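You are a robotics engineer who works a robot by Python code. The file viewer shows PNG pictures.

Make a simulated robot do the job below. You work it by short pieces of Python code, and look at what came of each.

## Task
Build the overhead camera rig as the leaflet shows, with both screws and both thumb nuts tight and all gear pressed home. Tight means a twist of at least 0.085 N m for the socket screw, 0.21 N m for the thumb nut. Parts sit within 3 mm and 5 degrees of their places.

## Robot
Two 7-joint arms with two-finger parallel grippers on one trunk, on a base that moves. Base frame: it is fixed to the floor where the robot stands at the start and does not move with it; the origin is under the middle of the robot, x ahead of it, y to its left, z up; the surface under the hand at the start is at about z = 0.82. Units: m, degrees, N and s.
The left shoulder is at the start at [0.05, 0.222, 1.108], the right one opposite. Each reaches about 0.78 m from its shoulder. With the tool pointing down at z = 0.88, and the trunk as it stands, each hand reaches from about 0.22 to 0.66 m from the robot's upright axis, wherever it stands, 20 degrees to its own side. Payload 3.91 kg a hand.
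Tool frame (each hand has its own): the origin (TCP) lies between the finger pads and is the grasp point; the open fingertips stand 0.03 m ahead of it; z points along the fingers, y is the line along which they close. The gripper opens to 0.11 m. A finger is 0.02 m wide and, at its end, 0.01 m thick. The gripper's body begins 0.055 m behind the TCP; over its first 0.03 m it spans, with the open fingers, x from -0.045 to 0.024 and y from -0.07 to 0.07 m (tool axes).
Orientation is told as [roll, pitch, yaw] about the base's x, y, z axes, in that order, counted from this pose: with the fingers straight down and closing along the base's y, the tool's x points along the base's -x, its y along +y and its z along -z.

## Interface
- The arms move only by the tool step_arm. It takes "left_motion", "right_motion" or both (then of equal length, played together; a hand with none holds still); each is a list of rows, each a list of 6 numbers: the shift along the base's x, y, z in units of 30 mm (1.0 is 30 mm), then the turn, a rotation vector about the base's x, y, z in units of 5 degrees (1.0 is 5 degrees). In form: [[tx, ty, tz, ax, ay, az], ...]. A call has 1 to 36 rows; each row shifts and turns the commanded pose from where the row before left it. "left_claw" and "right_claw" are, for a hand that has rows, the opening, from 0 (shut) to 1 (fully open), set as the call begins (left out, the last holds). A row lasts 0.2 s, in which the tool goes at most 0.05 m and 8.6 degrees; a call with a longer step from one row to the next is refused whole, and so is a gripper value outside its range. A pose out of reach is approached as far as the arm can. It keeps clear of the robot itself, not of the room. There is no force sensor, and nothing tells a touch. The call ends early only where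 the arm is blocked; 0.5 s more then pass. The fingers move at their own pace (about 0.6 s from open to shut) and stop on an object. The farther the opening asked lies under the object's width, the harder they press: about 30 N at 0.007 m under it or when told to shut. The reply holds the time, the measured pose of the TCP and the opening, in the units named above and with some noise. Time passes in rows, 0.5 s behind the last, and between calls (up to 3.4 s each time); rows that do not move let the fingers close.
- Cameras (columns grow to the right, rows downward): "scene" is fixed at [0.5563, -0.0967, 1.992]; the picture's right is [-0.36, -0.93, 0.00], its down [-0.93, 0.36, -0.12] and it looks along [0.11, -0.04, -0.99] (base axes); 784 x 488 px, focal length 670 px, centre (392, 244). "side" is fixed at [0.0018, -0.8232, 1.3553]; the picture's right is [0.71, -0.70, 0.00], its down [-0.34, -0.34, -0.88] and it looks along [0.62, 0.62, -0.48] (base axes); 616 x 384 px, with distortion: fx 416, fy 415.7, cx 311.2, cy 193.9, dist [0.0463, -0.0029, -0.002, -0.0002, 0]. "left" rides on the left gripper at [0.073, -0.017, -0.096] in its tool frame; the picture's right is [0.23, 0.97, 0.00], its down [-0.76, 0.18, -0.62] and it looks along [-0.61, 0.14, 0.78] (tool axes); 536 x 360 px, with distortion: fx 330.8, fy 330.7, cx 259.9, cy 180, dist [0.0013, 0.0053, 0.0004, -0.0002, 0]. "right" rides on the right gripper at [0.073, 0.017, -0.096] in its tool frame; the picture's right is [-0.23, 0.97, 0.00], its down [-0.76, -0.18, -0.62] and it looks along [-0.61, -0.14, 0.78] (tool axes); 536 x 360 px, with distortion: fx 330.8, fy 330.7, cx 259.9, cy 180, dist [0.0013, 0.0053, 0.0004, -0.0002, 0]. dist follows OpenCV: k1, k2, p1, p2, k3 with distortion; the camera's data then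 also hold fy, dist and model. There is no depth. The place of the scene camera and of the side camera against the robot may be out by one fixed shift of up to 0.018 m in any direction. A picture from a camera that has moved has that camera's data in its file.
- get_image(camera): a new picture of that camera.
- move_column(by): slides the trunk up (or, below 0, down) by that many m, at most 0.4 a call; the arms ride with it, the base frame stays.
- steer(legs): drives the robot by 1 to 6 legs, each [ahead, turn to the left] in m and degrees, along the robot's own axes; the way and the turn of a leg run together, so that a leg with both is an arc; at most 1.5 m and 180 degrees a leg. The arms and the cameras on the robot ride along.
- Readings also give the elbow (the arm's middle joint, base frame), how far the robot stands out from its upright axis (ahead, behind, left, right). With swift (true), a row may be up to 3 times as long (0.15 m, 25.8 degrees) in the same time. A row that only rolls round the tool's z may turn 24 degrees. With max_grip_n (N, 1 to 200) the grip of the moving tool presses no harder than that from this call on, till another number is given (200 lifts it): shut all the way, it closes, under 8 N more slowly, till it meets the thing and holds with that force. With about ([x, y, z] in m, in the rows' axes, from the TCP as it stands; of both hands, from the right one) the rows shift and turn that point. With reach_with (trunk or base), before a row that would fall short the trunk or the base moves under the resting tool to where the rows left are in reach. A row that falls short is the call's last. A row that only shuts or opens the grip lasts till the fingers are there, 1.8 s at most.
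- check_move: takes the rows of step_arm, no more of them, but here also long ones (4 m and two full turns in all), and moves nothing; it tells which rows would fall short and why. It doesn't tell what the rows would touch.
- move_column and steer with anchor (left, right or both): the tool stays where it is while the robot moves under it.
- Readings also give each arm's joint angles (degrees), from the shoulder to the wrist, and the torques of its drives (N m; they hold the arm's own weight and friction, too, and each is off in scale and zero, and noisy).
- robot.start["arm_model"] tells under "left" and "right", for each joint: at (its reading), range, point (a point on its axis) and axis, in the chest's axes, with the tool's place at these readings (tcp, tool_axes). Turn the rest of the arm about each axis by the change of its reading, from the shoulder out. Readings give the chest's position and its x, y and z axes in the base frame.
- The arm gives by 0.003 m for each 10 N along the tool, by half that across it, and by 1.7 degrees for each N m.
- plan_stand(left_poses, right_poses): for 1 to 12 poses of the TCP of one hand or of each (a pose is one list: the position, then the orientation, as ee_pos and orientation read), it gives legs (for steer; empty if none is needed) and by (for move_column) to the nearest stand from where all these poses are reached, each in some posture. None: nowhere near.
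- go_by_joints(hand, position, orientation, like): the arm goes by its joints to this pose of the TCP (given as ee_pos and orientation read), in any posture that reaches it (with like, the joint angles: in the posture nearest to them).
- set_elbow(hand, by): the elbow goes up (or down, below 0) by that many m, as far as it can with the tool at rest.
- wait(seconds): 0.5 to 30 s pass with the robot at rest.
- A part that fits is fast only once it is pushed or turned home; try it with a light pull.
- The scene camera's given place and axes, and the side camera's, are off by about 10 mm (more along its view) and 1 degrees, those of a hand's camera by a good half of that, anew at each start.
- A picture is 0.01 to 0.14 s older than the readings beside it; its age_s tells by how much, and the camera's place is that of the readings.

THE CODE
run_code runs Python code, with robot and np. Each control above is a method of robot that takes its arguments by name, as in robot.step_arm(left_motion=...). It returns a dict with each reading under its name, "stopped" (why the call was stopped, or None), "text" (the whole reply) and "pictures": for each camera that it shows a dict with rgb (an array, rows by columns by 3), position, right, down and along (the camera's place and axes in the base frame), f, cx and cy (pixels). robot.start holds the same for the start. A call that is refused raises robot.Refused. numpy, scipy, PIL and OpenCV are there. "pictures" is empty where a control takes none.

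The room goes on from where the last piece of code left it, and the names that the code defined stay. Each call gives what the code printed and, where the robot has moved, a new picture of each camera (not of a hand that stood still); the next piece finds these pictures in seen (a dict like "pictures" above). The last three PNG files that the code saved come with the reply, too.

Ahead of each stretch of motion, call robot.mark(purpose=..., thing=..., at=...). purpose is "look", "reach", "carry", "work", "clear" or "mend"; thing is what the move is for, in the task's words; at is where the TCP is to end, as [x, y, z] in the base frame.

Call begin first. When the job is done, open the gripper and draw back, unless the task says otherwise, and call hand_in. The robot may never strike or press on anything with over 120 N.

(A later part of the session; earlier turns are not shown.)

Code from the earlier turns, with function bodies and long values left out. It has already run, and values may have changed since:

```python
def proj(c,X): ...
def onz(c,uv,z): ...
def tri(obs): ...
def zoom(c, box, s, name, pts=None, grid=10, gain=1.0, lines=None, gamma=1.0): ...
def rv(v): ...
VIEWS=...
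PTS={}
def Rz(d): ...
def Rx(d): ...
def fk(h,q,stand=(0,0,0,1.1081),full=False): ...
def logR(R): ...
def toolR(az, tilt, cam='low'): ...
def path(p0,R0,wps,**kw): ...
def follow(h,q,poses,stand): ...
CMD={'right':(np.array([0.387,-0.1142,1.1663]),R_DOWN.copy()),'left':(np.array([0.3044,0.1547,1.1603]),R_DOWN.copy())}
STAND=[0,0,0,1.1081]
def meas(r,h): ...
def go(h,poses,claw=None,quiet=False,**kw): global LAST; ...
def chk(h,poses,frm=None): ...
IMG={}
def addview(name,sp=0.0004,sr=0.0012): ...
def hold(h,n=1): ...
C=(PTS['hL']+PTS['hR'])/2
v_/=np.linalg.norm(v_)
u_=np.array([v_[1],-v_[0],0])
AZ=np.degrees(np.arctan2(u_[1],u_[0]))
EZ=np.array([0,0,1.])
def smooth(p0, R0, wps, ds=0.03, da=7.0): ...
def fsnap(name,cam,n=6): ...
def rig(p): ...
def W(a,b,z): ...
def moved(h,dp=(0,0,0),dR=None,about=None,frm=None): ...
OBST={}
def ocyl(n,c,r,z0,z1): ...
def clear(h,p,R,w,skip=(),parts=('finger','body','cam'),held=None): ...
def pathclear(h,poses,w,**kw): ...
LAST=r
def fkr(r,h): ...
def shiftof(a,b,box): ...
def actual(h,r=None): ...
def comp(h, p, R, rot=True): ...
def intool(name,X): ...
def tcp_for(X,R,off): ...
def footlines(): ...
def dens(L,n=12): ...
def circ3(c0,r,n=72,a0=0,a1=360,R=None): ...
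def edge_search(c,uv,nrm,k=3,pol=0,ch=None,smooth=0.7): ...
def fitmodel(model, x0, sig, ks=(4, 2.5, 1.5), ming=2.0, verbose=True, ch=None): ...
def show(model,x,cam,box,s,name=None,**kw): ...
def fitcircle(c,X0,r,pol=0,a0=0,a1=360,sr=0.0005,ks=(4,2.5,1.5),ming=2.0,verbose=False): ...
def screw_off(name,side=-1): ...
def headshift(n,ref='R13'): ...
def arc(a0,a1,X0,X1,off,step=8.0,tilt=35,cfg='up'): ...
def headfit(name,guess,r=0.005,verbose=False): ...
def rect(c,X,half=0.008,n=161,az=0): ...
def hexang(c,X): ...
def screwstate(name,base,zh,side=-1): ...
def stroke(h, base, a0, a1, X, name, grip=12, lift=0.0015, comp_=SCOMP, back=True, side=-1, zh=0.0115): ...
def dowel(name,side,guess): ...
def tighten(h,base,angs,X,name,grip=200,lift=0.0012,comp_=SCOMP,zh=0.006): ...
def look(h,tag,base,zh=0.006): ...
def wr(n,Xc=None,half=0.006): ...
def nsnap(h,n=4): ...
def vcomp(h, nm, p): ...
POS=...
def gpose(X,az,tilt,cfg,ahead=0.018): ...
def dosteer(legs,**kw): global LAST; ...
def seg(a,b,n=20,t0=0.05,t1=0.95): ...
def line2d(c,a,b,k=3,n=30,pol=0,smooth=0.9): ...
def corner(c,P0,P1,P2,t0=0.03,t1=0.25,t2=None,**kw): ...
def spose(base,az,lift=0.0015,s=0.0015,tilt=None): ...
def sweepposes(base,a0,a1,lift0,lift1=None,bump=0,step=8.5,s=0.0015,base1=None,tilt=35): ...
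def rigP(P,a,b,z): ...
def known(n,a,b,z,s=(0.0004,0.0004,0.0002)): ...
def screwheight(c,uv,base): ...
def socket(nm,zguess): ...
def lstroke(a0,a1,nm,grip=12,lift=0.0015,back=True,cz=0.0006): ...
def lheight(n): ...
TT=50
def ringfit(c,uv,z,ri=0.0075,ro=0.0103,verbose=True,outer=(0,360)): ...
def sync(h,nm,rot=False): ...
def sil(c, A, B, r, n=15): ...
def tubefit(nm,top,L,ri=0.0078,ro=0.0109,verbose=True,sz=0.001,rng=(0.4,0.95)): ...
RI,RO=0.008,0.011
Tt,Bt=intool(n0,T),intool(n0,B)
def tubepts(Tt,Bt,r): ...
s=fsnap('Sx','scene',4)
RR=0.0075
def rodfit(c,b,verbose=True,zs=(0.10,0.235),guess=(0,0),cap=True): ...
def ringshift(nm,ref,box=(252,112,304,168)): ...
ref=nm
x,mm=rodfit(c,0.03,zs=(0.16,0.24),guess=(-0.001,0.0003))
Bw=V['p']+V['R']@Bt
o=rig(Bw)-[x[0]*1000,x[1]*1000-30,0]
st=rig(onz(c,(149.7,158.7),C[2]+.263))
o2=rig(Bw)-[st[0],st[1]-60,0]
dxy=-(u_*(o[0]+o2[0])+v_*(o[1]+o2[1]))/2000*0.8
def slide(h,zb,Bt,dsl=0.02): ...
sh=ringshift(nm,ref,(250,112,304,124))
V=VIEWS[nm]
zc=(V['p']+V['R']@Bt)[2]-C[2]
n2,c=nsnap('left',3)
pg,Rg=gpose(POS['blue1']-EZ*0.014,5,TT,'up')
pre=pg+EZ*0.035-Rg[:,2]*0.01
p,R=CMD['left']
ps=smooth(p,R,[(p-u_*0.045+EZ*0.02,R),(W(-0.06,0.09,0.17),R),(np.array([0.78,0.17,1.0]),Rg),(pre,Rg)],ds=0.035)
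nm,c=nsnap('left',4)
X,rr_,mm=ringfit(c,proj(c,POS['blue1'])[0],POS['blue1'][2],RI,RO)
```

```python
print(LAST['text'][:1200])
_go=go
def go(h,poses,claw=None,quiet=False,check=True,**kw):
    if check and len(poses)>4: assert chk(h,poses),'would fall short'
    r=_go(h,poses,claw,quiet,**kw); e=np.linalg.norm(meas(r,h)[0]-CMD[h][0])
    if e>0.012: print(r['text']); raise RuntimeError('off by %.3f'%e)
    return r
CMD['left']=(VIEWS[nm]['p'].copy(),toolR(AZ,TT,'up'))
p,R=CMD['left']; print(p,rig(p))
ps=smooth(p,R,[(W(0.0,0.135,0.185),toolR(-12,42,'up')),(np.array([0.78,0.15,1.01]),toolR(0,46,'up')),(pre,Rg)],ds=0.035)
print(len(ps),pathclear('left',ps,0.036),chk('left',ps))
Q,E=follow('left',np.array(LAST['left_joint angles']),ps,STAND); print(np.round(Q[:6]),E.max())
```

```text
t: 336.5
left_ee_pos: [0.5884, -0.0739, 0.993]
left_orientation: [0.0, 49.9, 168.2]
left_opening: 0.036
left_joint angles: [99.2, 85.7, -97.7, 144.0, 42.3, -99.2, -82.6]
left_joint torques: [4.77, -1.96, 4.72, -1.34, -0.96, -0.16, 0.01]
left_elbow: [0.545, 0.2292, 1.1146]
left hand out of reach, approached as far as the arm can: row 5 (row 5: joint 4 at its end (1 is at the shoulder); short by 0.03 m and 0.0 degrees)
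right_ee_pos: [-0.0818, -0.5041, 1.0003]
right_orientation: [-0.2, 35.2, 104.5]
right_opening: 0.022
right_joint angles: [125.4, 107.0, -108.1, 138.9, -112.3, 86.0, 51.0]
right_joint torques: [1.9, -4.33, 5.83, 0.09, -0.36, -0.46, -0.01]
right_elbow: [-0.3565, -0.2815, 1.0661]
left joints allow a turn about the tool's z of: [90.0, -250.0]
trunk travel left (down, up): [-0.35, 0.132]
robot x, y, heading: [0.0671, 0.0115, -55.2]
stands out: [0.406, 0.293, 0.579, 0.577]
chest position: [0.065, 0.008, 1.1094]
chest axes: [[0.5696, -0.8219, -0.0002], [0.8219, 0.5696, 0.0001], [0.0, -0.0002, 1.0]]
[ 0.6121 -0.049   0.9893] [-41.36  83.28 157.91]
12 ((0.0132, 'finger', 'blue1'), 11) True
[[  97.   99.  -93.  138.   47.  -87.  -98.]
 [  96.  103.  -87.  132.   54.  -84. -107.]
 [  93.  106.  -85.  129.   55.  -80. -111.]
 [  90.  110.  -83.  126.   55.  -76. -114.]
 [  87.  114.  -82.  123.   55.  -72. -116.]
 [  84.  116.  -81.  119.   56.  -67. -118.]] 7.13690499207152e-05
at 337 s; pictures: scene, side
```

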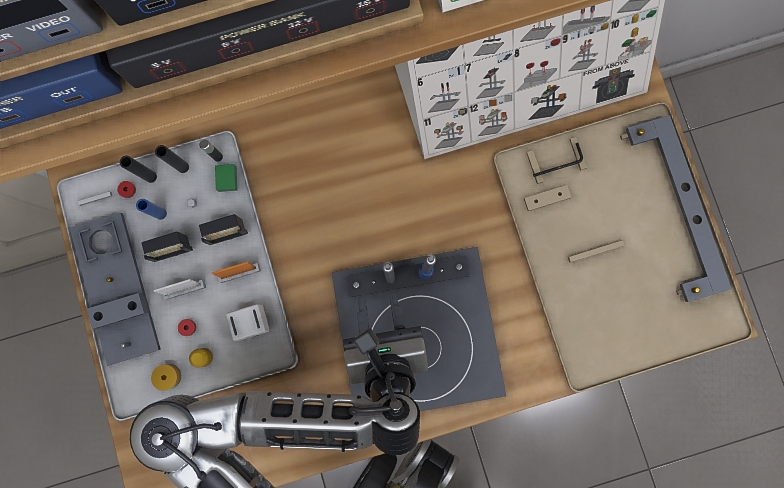

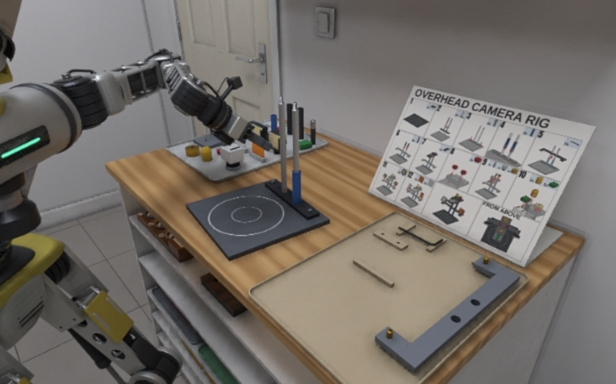

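```python
def fused(q):
    st=list(q['stand']); st[3]=q['chest'][2]; pf,Rf=fk(q['h'],q['q'],st); R=q['Rm']
    p=0.35*q['pm']+0.30*q['pc']+0.35*pf
    dr=np.mean([np.zeros(3),logR(q['Rc']@R.T),logR(Rf@R.T)],0)
    return p,rv(dr)@R
addview(nm); CMD['left']=(VIEWS[nm]['p'].copy(),toolR(AZ,TT,'up'))
p,R=CMD['left']; print(p,rig(p))
ps=smooth(p,R,[(W(0.0,0.135,0.19),toolR(-12,42,'up')),(np.array([0.78,0.15,1.015]),toolR(0,46,'up'))],ds=0.035)
print(len(ps),pathclear('left',ps,0.036),chk('left',ps))
r=_go('left',ps)
nm,c=nsnap('left',4); sync('left',nm)
```

```text
[ 0.5886 -0.073   0.9929] [-59.44  54.97 161.53]
9 ((0.017, 'finger', 'rodL'), 0) True
t=338.8 left cmd [0.78  0.15  1.015] meas-cmd [-0.3 -1.1  1.4] [0.35 0.1  0.36] fk-cmd [ 0.1 -0.2 -0.4] [0.29 0.21 0.48] open 0.036
   q [ 109.2  116.2  -93.6  108.8   52.5  -74.3 -132. ] tau [1.0, -4.69, 6.4, 0.01, -0.74, 0.4, 0.02] chest z 1.1093 stopped: None
L73 cam-cmd [-0.5 -0.5  1. ] [0.35 0.16 0.47]
at 339 s; pictures: scene, left, side
```

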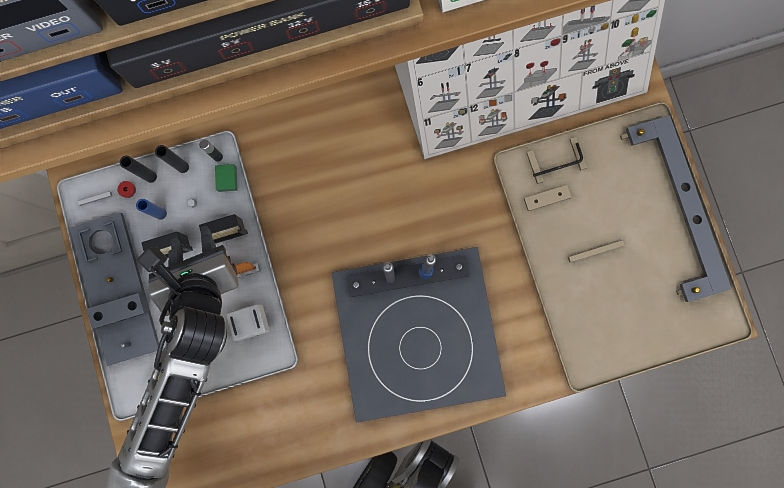

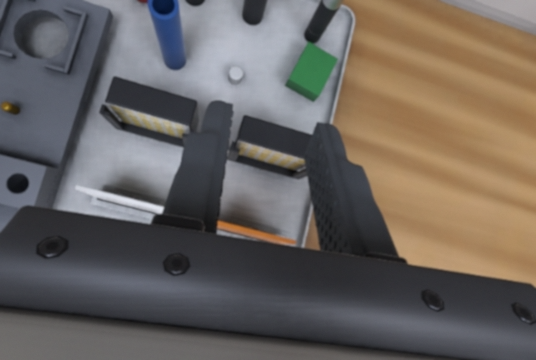

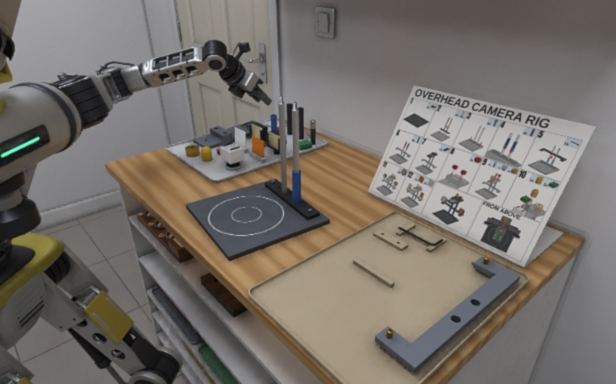

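```python
def pick_tube(n,L,az,drop=0.014,via=None,tilt=None,claw=0.33):
    global Tt,Bt,nm
    tilt=TT if tilt is None else tilt
    pg,Rg=gpose(POS[n]-EZ*drop,az,tilt,'up'); pre=pg+EZ*0.035-Rg[:,2]*0.008
    ps=smooth(*CMD['left'],(via or [])+[(pre,Rg)],ds=0.035)
    cl=pathclear('left',ps[1:],0.036); print('clear',cl,clear('left',pg,Rg,0.036,skip=(n,))); assert cl[0][0]>0.006
    go('left',ps,claw=claw); nm,c=nsnap('left',3); sync('left',nm)
    X,rr_,mm=ringfit(c,proj(c,POS[n])[0],POS[n][2],RI,RO); print(X,rr_,POS[n]); assert np.linalg.norm(X-POS[n])<0.003
    pg,Rg=gpose(X-EZ*drop,az,tilt,'up')
    go('left',path(*CMD['left'],[(pg+EZ*0.012,Rg),(pg,Rg,dict(ds=0.006))],ds=0.013))
    n0,c=nsnap('left',3); T,B,mm0=tubefit(n0,X,L,RI,RO); Tt,Bt=intool(n0,T),intool(n0,B); print('in hand',T,Tt,Bt); assert abs(Tt[1])<0.002
    go('left',hold('left'),claw=0,max_grip_n=12); assert 0.0195<LAST['left_opening']<0.023
    Tt[1]=Bt[1]=0.0002; sync('left',n0); del OBST[n]; return mm0
def carry_tube(b,via):
    global nm,c,s
    p,R=CMD['left']; Rr=toolR(AZ,TT,'up'); hov=tcp_for(W(0,b,.263+.010),Rr,Bt)
    ps=smooth(p,R,[(p+EZ*0.03,R)]+via(p,R,hov,Rr)+[(hov+EZ*0.015+v_*0.04,Rr),(hov,Rr)],ds=0.033)
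    cl=pathclear('left',ps[1:],0.022,held=tubepts(Tt,Bt,RO),skip=('trayL','table')); print(len(ps),cl); assert cl[0][0]>0.008
    go('left',ps); nm,c=nsnap('left',5); s=fsnap('Sx','scene',4)
    V=VIEWS[nm]; zoom(c,(130,100,380,230),6,'a.png',gamma=0.8,pts=proj(c,[W(0,b_,z) for b_ in(.03,-.03) for z in(.263,.247)]+[V['p']+V['R']@Tt,V['p']+V['R']@Bt]))
    zoom(s,(360,225,460,290),12,'b.png',grid=5)
mm0=pick_tube('blue1',0.085,5)
robot.mark(purpose='carry',thing='blue spacer',at=gpose(W(0,.03,.081),AZ,TT,'up')[0].tolist())
carry_tube(0.03,lambda p,R,hov,Rr:[(p+EZ*0.10+[-0.015,-0.015,0],R),(np.array([0.73,0.07,1.17]),toolR(-5,TT,'up'))])
```

```text
clear ((0.0119, 'finger', 'blue1'), 3) (0.0131, 'body', 'lamp1')
t=340.2 left cmd [0.8837 0.2275 0.9463] meas-cmd [ 0.9 -1.6 -0.3] [0.44 0.14 0.14] fk-cmd [ 0.3 -0.1 -0.7] [0.37 0.06 0.09] open 0.036
   q [ 107.9  109.1 -106.8   78.3   52.5  -48.  -137. ] tau [2.23, -4.03, 6.45, -0.25, -0.61, 0.47, 0.03] chest z 1.1047 stopped: None
L74 cam-cmd [ 0.2  0.2 -1.1] [0.34 0.04 0.07]
fit n 100 / 100 inl 100 med 0.10 sd [0.04 0.04 0.04 0.04]
[0.9028 0.2288 0.9086] [0.008  0.0109] [0.9035 0.2293 0.9086]
t=341.8 left cmd [0.8891 0.2276 0.9062] meas-cmd [-0.2 -1.3  0.3] [0.31 0.13 0.18] fk-cmd [-0.5 -0.7 -0. ] [0.36 0.05 0.15] open 0.036
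   q [ 105.9  107.  -114.2   75.2   51.4  -40.3 -130.7] tau [1.71, -4.87, 6.22, -0.93, -0.59, 0.64, 0.03] chest z 1.1052 stopped: None
L75 cam-cmd [-0.1  0.2  0.5] [ 0.3  -0.03  0.18]
fit n 128 / 128 inl 118 med 0.11 sd [0.15 0.06 0.35 0.14 0.11]
in hand [0.9034 0.2293 0.9073] [ 0.0101 -0.001   0.0107] [-0.0551 -0.001   0.0652]
t=342.9 left cmd [0.8891 0.2276 0.9062] meas-cmd [-0.2 -1.1  0. ] [0.45 0.04 0.24] fk-cmd [-0.3  0.  -0. ] [0.3  0.04 0.31] open 0.0211
   q [ 105.9  107.  -114.2   75.1   51.4  -40.3 -130.6] tau [2.26, -4.52, 6.31, -0.68, -0.47, 0.55, -0.01] chest z 1.1052 stopped: None
18 ((0.0107, 'held', 'rodL'), 16)
t=347.0 left cmd [ 0.6275 -0.1064  1.1885] meas-cmd [-1.8 -1.4 -0.8] [ 0.25 -0.05  0.47] fk-cmd [-1.8 -0.4 -1.4] [ 0.34 -0.03  0.33] open 0.0211
   q [ 118.8   69.4  -79.6  117.8   63.  -114.6 -105.9] tau [7.73, -3.69, 5.17, -2.33, -0.75, 0.36, -0.07] chest z 1.1077 stopped: None
L76 cam-cmd [-2.4  0.4  0.5] [ 0.25 -0.02  0.45]
at 347 s; pictures: scene, left, side, a.png, b.png
```

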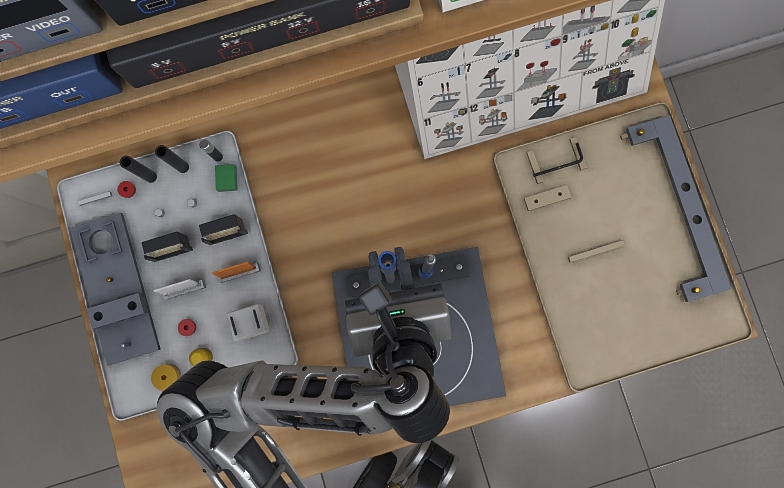

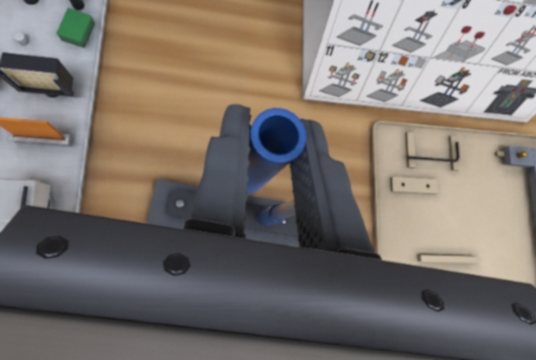

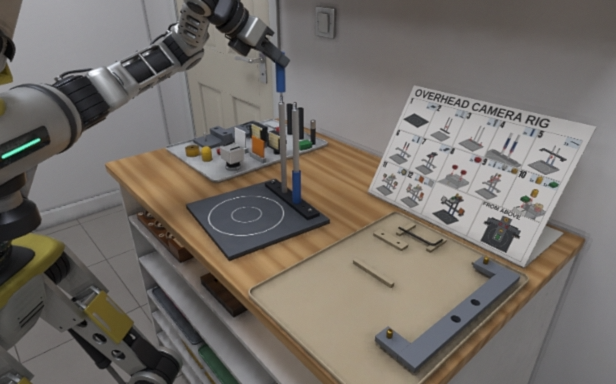

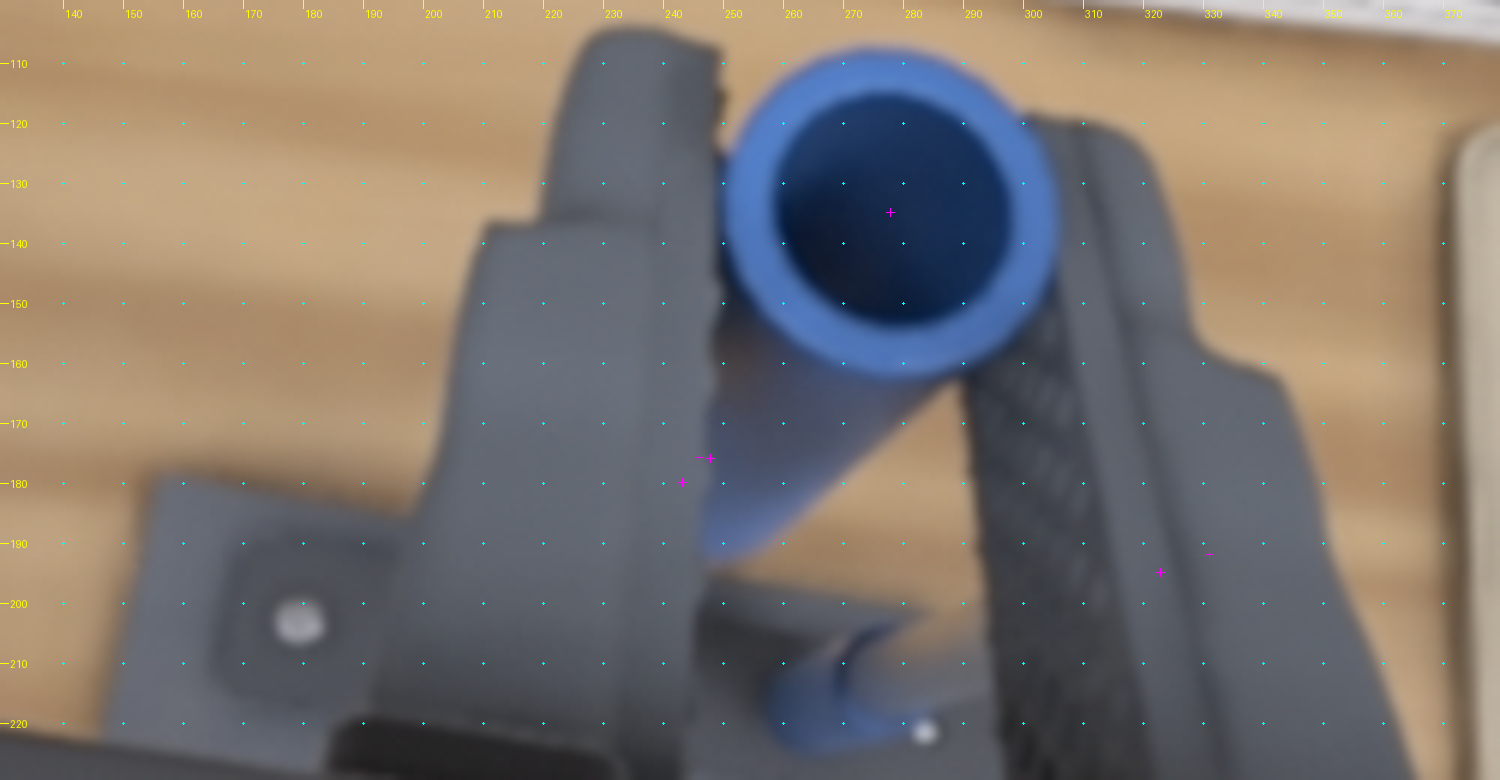

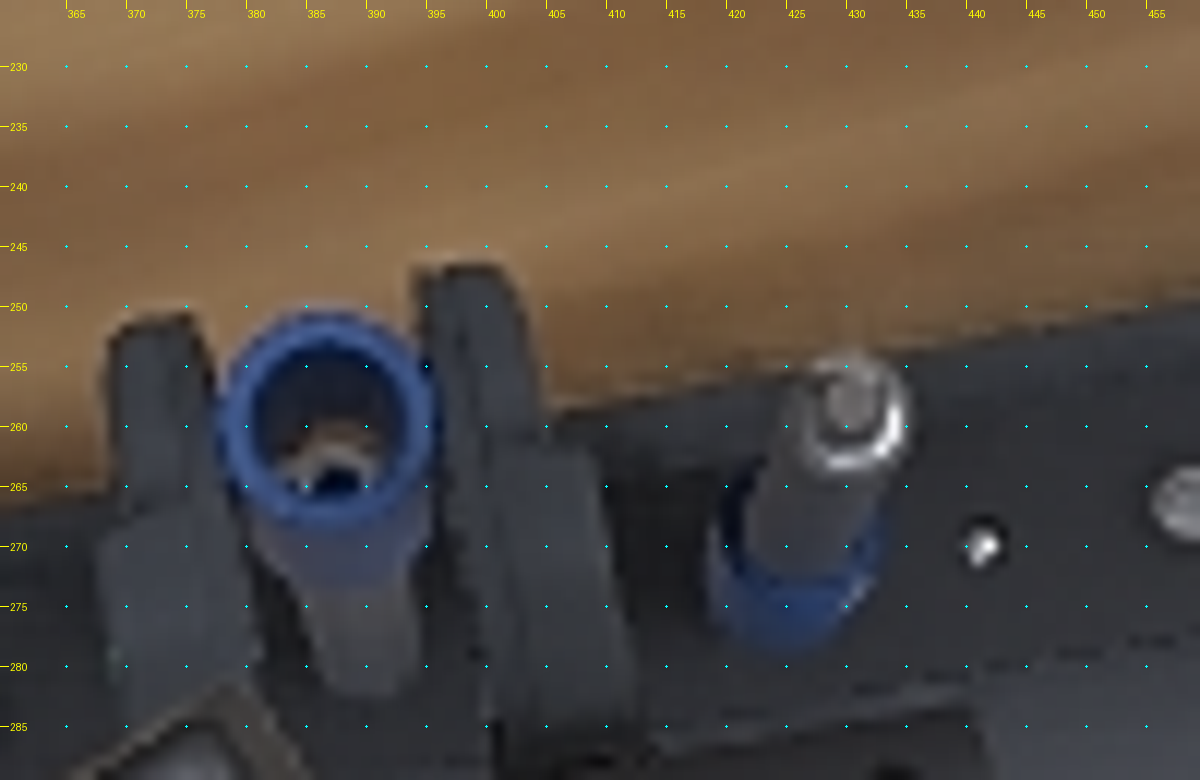

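```python
STUD={0.03:(387.2,265.5),-0.03:(430.4,257.9)}
def tube_offset(b,nm,s,L):
    V=VIEWS[nm]; Bw=V['p']+V['R']@Bt; Tw=V['p']+V['R']@Tt
    a=rig(Bw)-[-1.0,b*1000-0.3,0]
    Xs,rs,ms=ringfit(s,proj(s,Tw)[0],Tw[2],0.008,0.011); st=rig(onz(s,STUD[b],C[2]+.263)); bb_=rig(Xs)+(rig(Bw)-rig(Tw))-[st[0],st[1],0]
    print('pose says',a,'scene says',bb_,rs); return (a[:2]+bb_[:2])/2000,Bw[2]-C[2]
def slide_on(b,L,zend,off,zb):
    global nm,c
    ref=nm; dxy=-u_*off[0]-v_*off[1]
    go('left',path(*CMD['left'],[moved('left',dxy+EZ*(0.267-zb)),moved('left',dxy+EZ*(0.251-zb))],ds=0.007))
    nm,c=nsnap('left',3); s=fsnap('Sx','scene',3); off,zb=tube_offset(b,nm,s,L); assert np.abs(off).max()<0.0025
    dxy=-(u_*off[0]+v_*off[1])*0.8
    go('left',path(*CMD['left'],[moved('left',dxy-EZ*0.002),moved('left',dxy-EZ*0.016)],ds=0.003))
    nm,c=nsnap('left',3); uv=proj(c,VIEWS[nm]['p']+VIEWS[nm]['R']@Tt)[0].astype(int); sh=ringshift(nm,ref,(uv[0]-26,uv[1]-28,uv[0]+26,uv[1]+28)); print('ring shift',sh); assert np.abs(sh).max()<2.5
    V=VIEWS[nm]; zc=(V['p']+V['R']@Bt)[2]-C[2]
    go('left',path(*CMD['left'],[moved('left',EZ*(zend+0.01-zc)),moved('left',EZ*(zend+0.0006-zc))+(dict(ds=0.005),)],ds=0.02))
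off,zb=tube_offset(0.03,nm,s,0.085); print(off,zb)
slide_on(0.03,0.085,0.010,off,zb)
robot.mark(purpose='clear',thing='blue spacer',at=(CMD['left'][0]-u_*0.04).tolist())
r=go('left',hold('left'),claw=0.33)
nm,c=nsnap('left',3); sync('left',nm)
ocyl('blueL',W(0,.03,0),0.011,C[2],C[2]+0.095)
```

```text
fit n 94 / 100 inl 90 med 0.14 sd [0.11 0.11 0.11 0.11]
pose says [ -0.88  -0.06 272.37] scene says [ -1.62  -0.94 272.37] [0.0078 0.011 ]
[-0.0013 -0.0005] 0.27237164507053535
t=348.2 left cmd [ 0.6288 -0.1062  1.1671] meas-cmd [-1.2 -1.6  0.7] [0.29 0.14 0.27] fk-cmd [-0.8  0.1 -0.3] [0.28 0.01 0.31] open 0.0211
   q [ 116.4   71.5  -80.4  120.3   61.8 -112.5 -104.3] tau [7.68, -3.47, 5.28, -2.7, -0.84, 0.26, -0.02] chest z 1.1077 stopped: None
L77 cam-cmd [-2.1  0.8  0.9] [ 0.29 -0.04  0.32]
fit n 98 / 100 inl 98 med 0.06 sd [0.1  0.09 0.09 0.1 ]
pose says [  0.85   0.72 252.  ] scene says [  0.1    0.15 252.  ] [0.008 0.008]
t=349.8 left cmd [ 0.6284 -0.1065  1.1511] meas-cmd [-0.  -0.5  0.2] [0.27 0.05 0.27] fk-cmd [-0.1 -0.1 -1.3] [0.37 0.16 0.34] open 0.0211
   q [ 114.4   72.8  -81.2  122.2   60.8 -111.  -102.7] tau [7.27, -3.29, 5.48, -2.93, -0.94, 0.27, -0.04] chest z 1.1077 stopped: None
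L78 cam-cmd [-1.2  0.2  0.4] [0.26 0.07 0.21]
ring shift [-0.0069 -0.2001]
t=352.9 left cmd [ 0.6284 -0.1065  0.9264] meas-cmd [-0.7 -0.5  0.7] [ 0.25 -0.05  0.27] fk-cmd [-0.6  0.5 -0.4] [ 0.39 -0.01  0.31] open 0.0209
   q [  85.8   78.9 -100.3  131.2   30.4  -89.   -77.9] tau [6.68, 0.05, 5.76, -1.07, -1.13, -0.03, 0.0] chest z 1.1123 stopped: None
t=353.4 left cmd [ 0.6284 -0.1065  0.9264] meas-cmd [-0.  -0.8 -0.5] [ 0.25 -0.05  0.27] fk-cmd [-0.2  0.  -0.6] [0.28 0.04 0.26] open 0.036
   q [  85.8   78.9 -100.3  131.1   30.4  -88.8  -77.9] tau [7.17, -0.25, 5.72, -0.01, -0.77, -0.16, -0.06] chest z 1.1123 stopped: None
L79 cam-cmd [-0.8  0.9 -1. ] [ 0.24 -0.03  0.3 ]
at 353 s; pictures: scene, left, side
```

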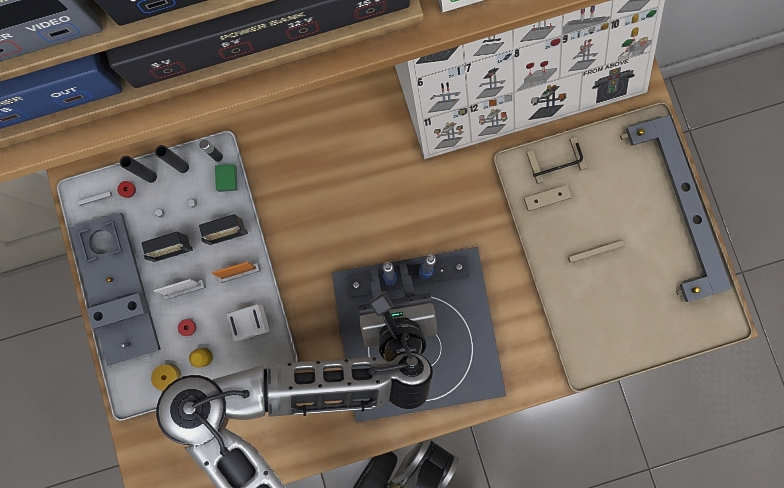

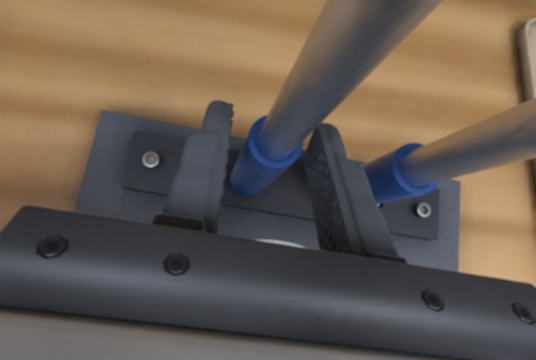

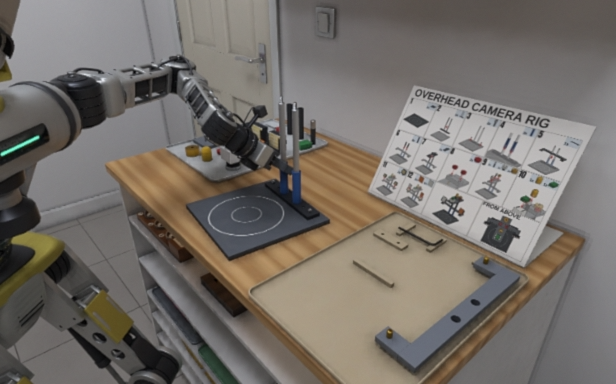

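```python
from PIL import Image
cs=fsnap('s100','scene',6); cd=fsnap('d100','side',6)
zoom(cs,(0,0,784,488),2,'a.png',grid=50)
zoom(cd,(0,0,616,384),2,'b.png',grid=50)
```

```text
at 353 s; pictures: a.png, b.png
```

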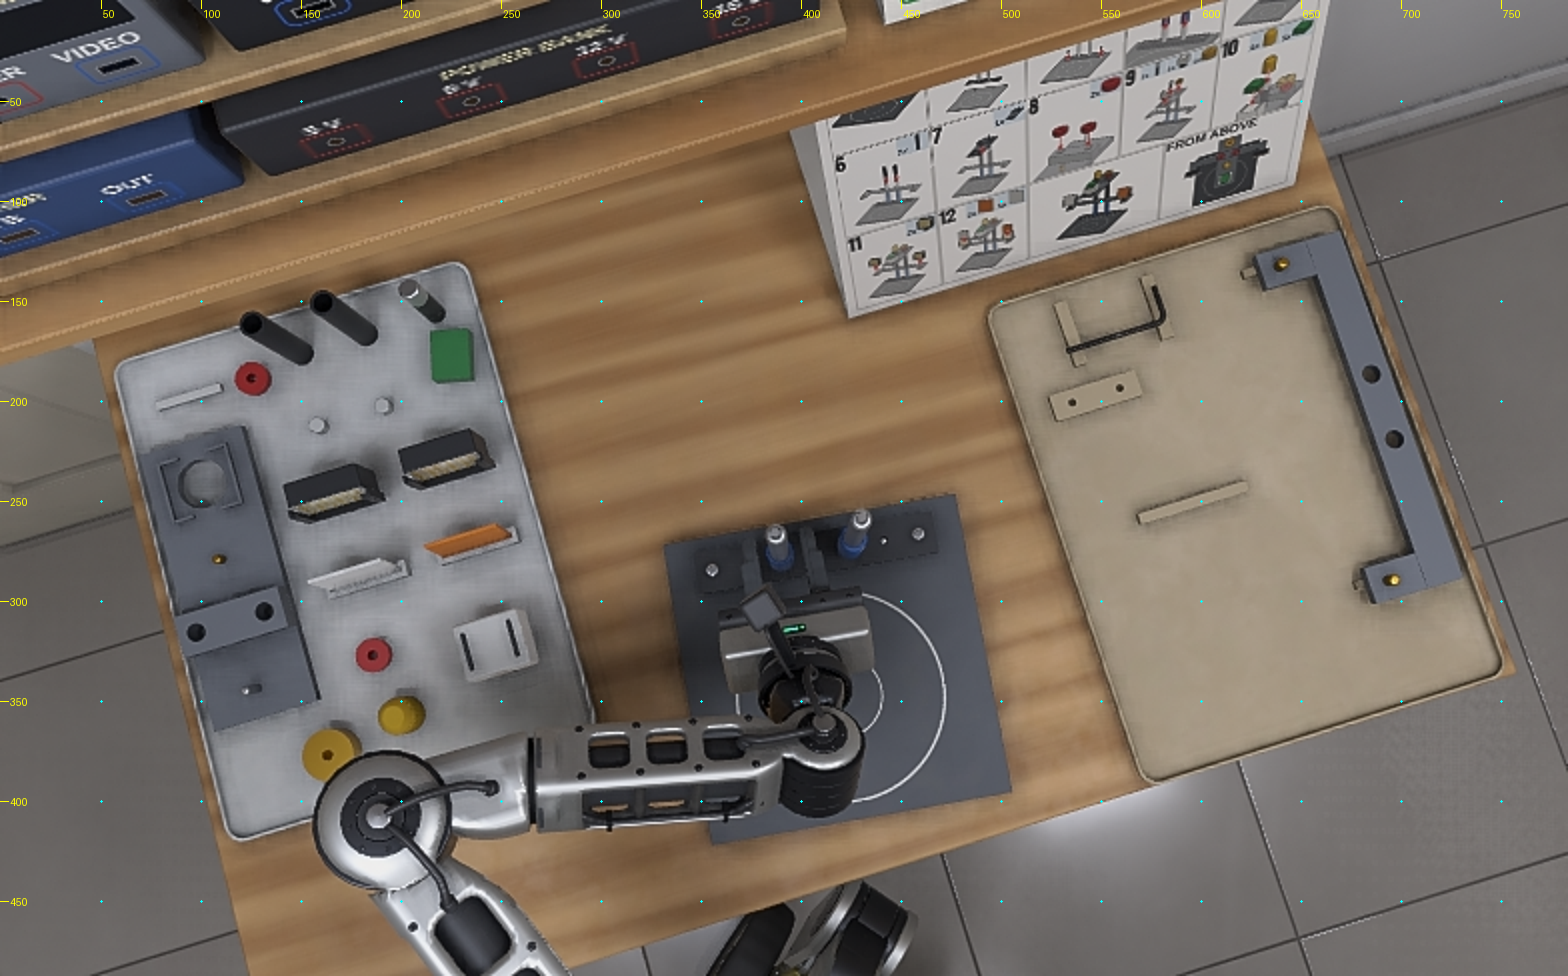

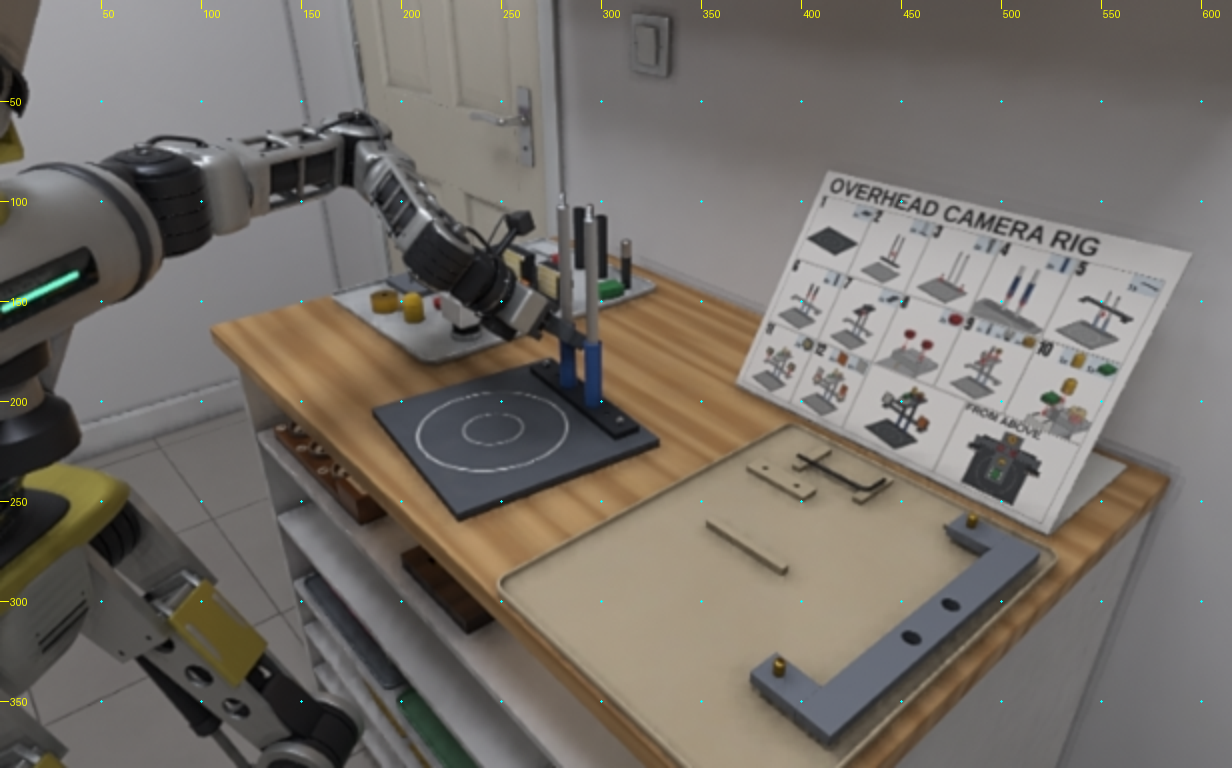

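```python
cs=fsnap('s100','scene',12); cd=fsnap('d100','side',12)
zoom(cs,(610,100,750,320),6,'a.png',grid=10)
zoom(cd,(365,245,530,384),8,'b.png',grid=10)
print(PTS['barh1'],PTS['barh2'],[k for k in PTS])
print(list(IMG.keys()))
```

```text
[ 0.6005 -0.6477  0.8432] [ 0.5406 -0.6421  0.8432] ['FL', 'FR', 'NL', 'NR', 'barFo', 'barNa1', 'barNa2', 'barNi', 'barNo', 'barh1', 'barh2', 'blk1', 'blk2', 'blue1', 'blue2', 'cw', 'ft1', 'ft2', 'ft3', 'ft4', 'hL', 'hR', 'headh1', 'headh2', 'keyL', 'keyS', 'mast', 'nut1', 'or1', 'or2', 'scr1', 'scr2', 'tip1', 'tip2', 'wh1', 'wh2', 'NRb', 'barNa1b', 'fhP', 'fhS', 'ft2b', 'fR', 'fcFR', 'hold1', 'fcFL', 'fcNL', 'fcNLb', 'dowR', 'grNR', 'nut2']
['R1', 'R0', 'L0', 'S', 'D', 'R2', 'R3', 'R4', 'R5', 'S5', 'D5', 'R6', 'S6', 'R7', 'S7', 'D7', 'R8', 'S8', 'D8', 'R9', 'R10', 'R11', 'R12', 'D12', 'R13', 'S13', 'D13', 'R14', 'R15', 'R16', 'R17', 'R18', 'R19', 'D19', 'S19', 'R20', 'D20', 'R21', 'R22', 'R23', 'R24', 'R25', 'R26', 'Sx', 'R27', 'R28', 'R29', 'R30', 'R31', 'R32', 'R33', 'R34', 'R35', 'R36', 'R37', 'R38', 'R39', 'R40', 'R41', 'R42', 'R43', 'L44', 'L45', 'L46', 'L47', 'L48', 'L49', 'L50', 'L51', 'L52', 'L53', 'L54', 'L55', 'L56', 'L57', 'L58', 'L59', 'L60', 'L61', 'L62', 'L63', 'L64', 'L65', 'L66', 'Dx', 'L67', 'L68', 'L69', 'L70', 'L71', 'L72', 'L73', 'L74', 'L75', 'L76', 'L77', 'L78', 'L79', 's100', 'd100']
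at 353 s; pictures: a.png, b.png
```

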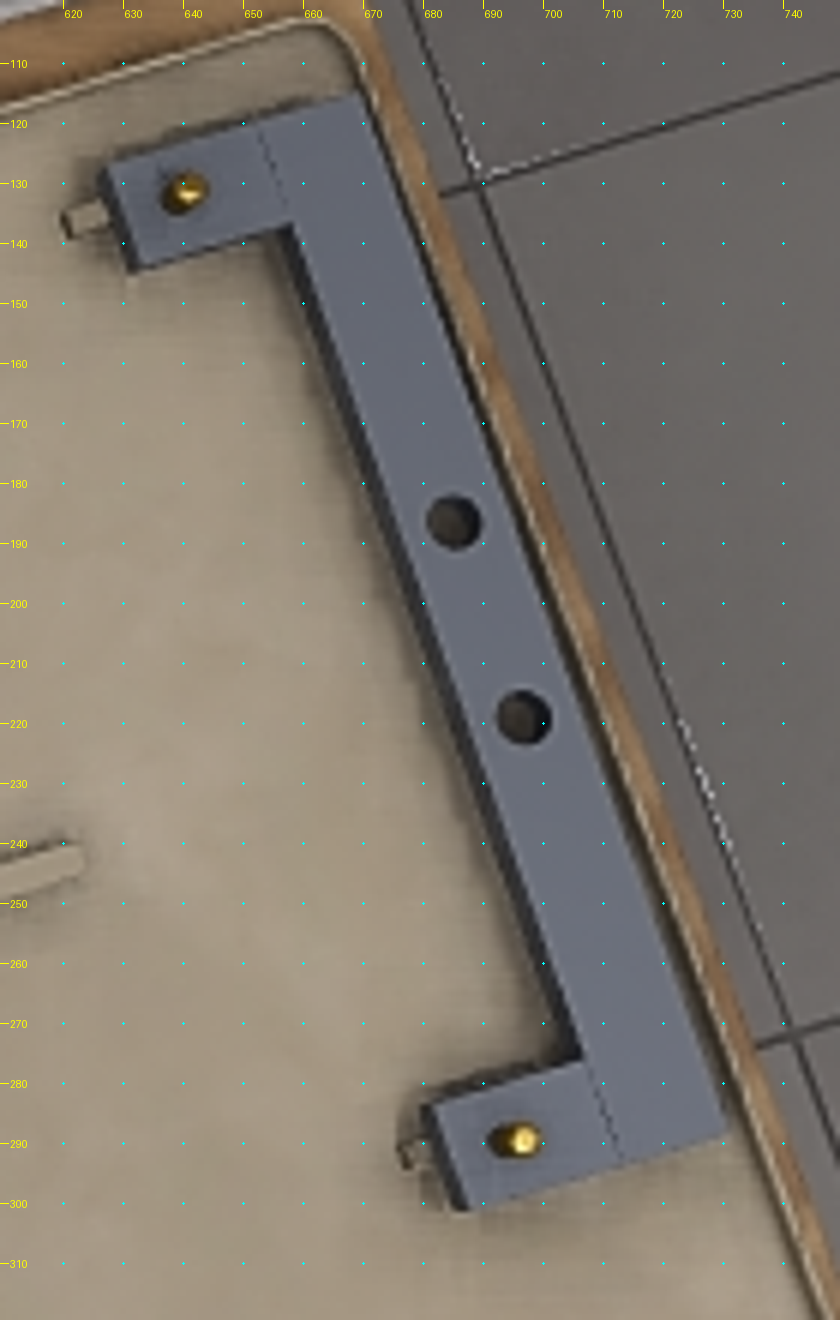

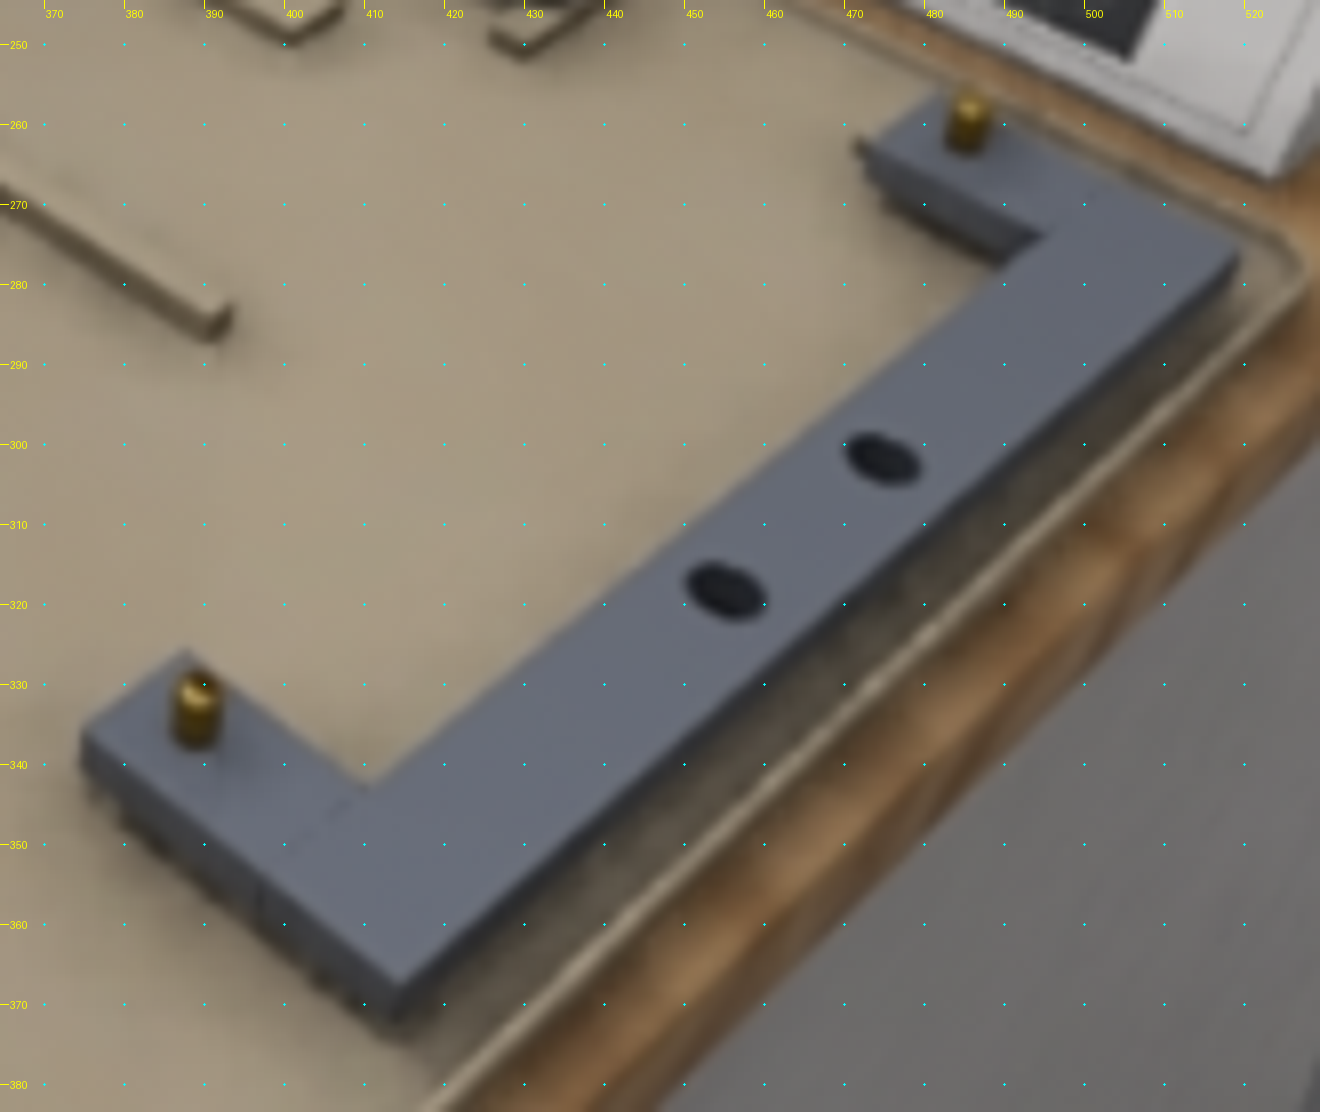

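```python
def barpts(x):
    # x: cx,cy,ztop,az(rad), L/2, w/2, armlen(from centre line), armw, th, rh, hs
    R=Rz(np.degrees(x[3])); return lambda a,b,z=0: np.array([x[0],x[1],x[2]])+R@np.array([a,b,z])
def barmodel(x,cams=None):
    P=barpts(x); L,w,al,aw,th,rh,hs=x[4:11]; out=[]
    for c in (cams or (cs,cd)):
        E=[seg(P(-L,-w),P(L,-w),40),seg(P(-L+aw,w),P(L-aw,w),40),seg(P(L,-w),P(L,al),12),seg(P(-L,-w),P(-L,al),12),seg(P(L,al),P(L-aw,al),6),seg(P(-L,al),P(-L+aw,al),6),seg(P(L-aw,w),P(L-aw,al),8),seg(P(-L+aw,w),P(-L+aw,al),8),circ3(P(hs,0),rh,30),circ3(P(-hs,0),rh,30)]
        if c is cd: E+=[seg(P(-L,-w,-th),P(L,-w,-th),40),seg(P(-L,-w,-th),P(-L,al,-th),12)]
        if c is cs: E+=[seg(P(-L+aw,w,-th),P(L-aw,w,-th),40)]
        out+=[(c,e,0) for e in E]
    return out
x0=[0.5705,-0.6449,0.8432,np.radians(-5.3),0.16,0.016,0.062,0.032,0.012,0.008,0.03]
xb=fitmodel(barmodel,x0,[.003,.003,.002,.02,.003,.002,.004,.003,.002,.001,.001],ks=(3,2,1.5,1.2))
print(xb,np.degrees(xb[3]))
show(barmodel,xb,cs,(610,100,750,320),6,'a.png',grid=10)
show(barmodel,xb,cd,(365,245,530,384),8,'b.png',grid=10)
Pb=barpts(xb)
# studs
for a,b in(((641,131.2),(485.7,257.8)),((696.7,289.4),(389,331))):
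    X,e=tri([(cs,a),(cd,b)]); print(X,e,(X-Pb(0,0))@Rz(np.degrees(xb[3])))
# rim: line in both views
for z in(0.828,0.832,0.836):
    print(z,[(onz(cs,uv,z)-Pb(0,0))@Rz(np.degrees(xb[3])) for uv in((690,165),(720,255))],[(onz(cd,uv,z)-Pb(0,0))@Rz(np.degrees(xb[3])) for uv in((500,311.5),(450,354))])
```

```text
fit n 472 / 476 inl 467 med 0.09 sd [0.11 0.05 0.12 0.66 0.17 0.07 0.21 0.28 0.26 0.09 0.14]
[ 0.5707 -0.6448  0.8433 -0.0931  0.1602  0.0162  0.0621  0.0318  0.      0.0079  0.03  ] -5.331794347731557
[ 0.7183 -0.6117  0.8554] [array([ 0.1, -0.1]), array([-0.1,  0. ])] [0.1439 0.0467 0.0121]
[ 0.4313 -0.5851  0.8554] [array([-0.1,  0.2]), array([ 0.2, -0. ])] [-0.1444  0.0464  0.0121]
0.828 [array([ 0.0657, -0.028 , -0.0153]), array([-0.1008, -0.0245, -0.0153])] [array([ 0.0594, -0.0335, -0.0153]), array([-0.0861, -0.0294, -0.0153])]
0.832 [array([ 0.0652, -0.026 , -0.0113]), array([-0.1006, -0.0225, -0.0113])] [array([ 0.0549, -0.0349, -0.0113]), array([-0.0896, -0.0309, -0.0113])]
0.836 [array([ 0.0648, -0.0241, -0.0073]), array([-0.1005, -0.0206, -0.0073])] [array([ 0.0504, -0.0364, -0.0073]), array([-0.093 , -0.0325, -0.0073])]
at 353 s; pictures: a.png, b.png
```

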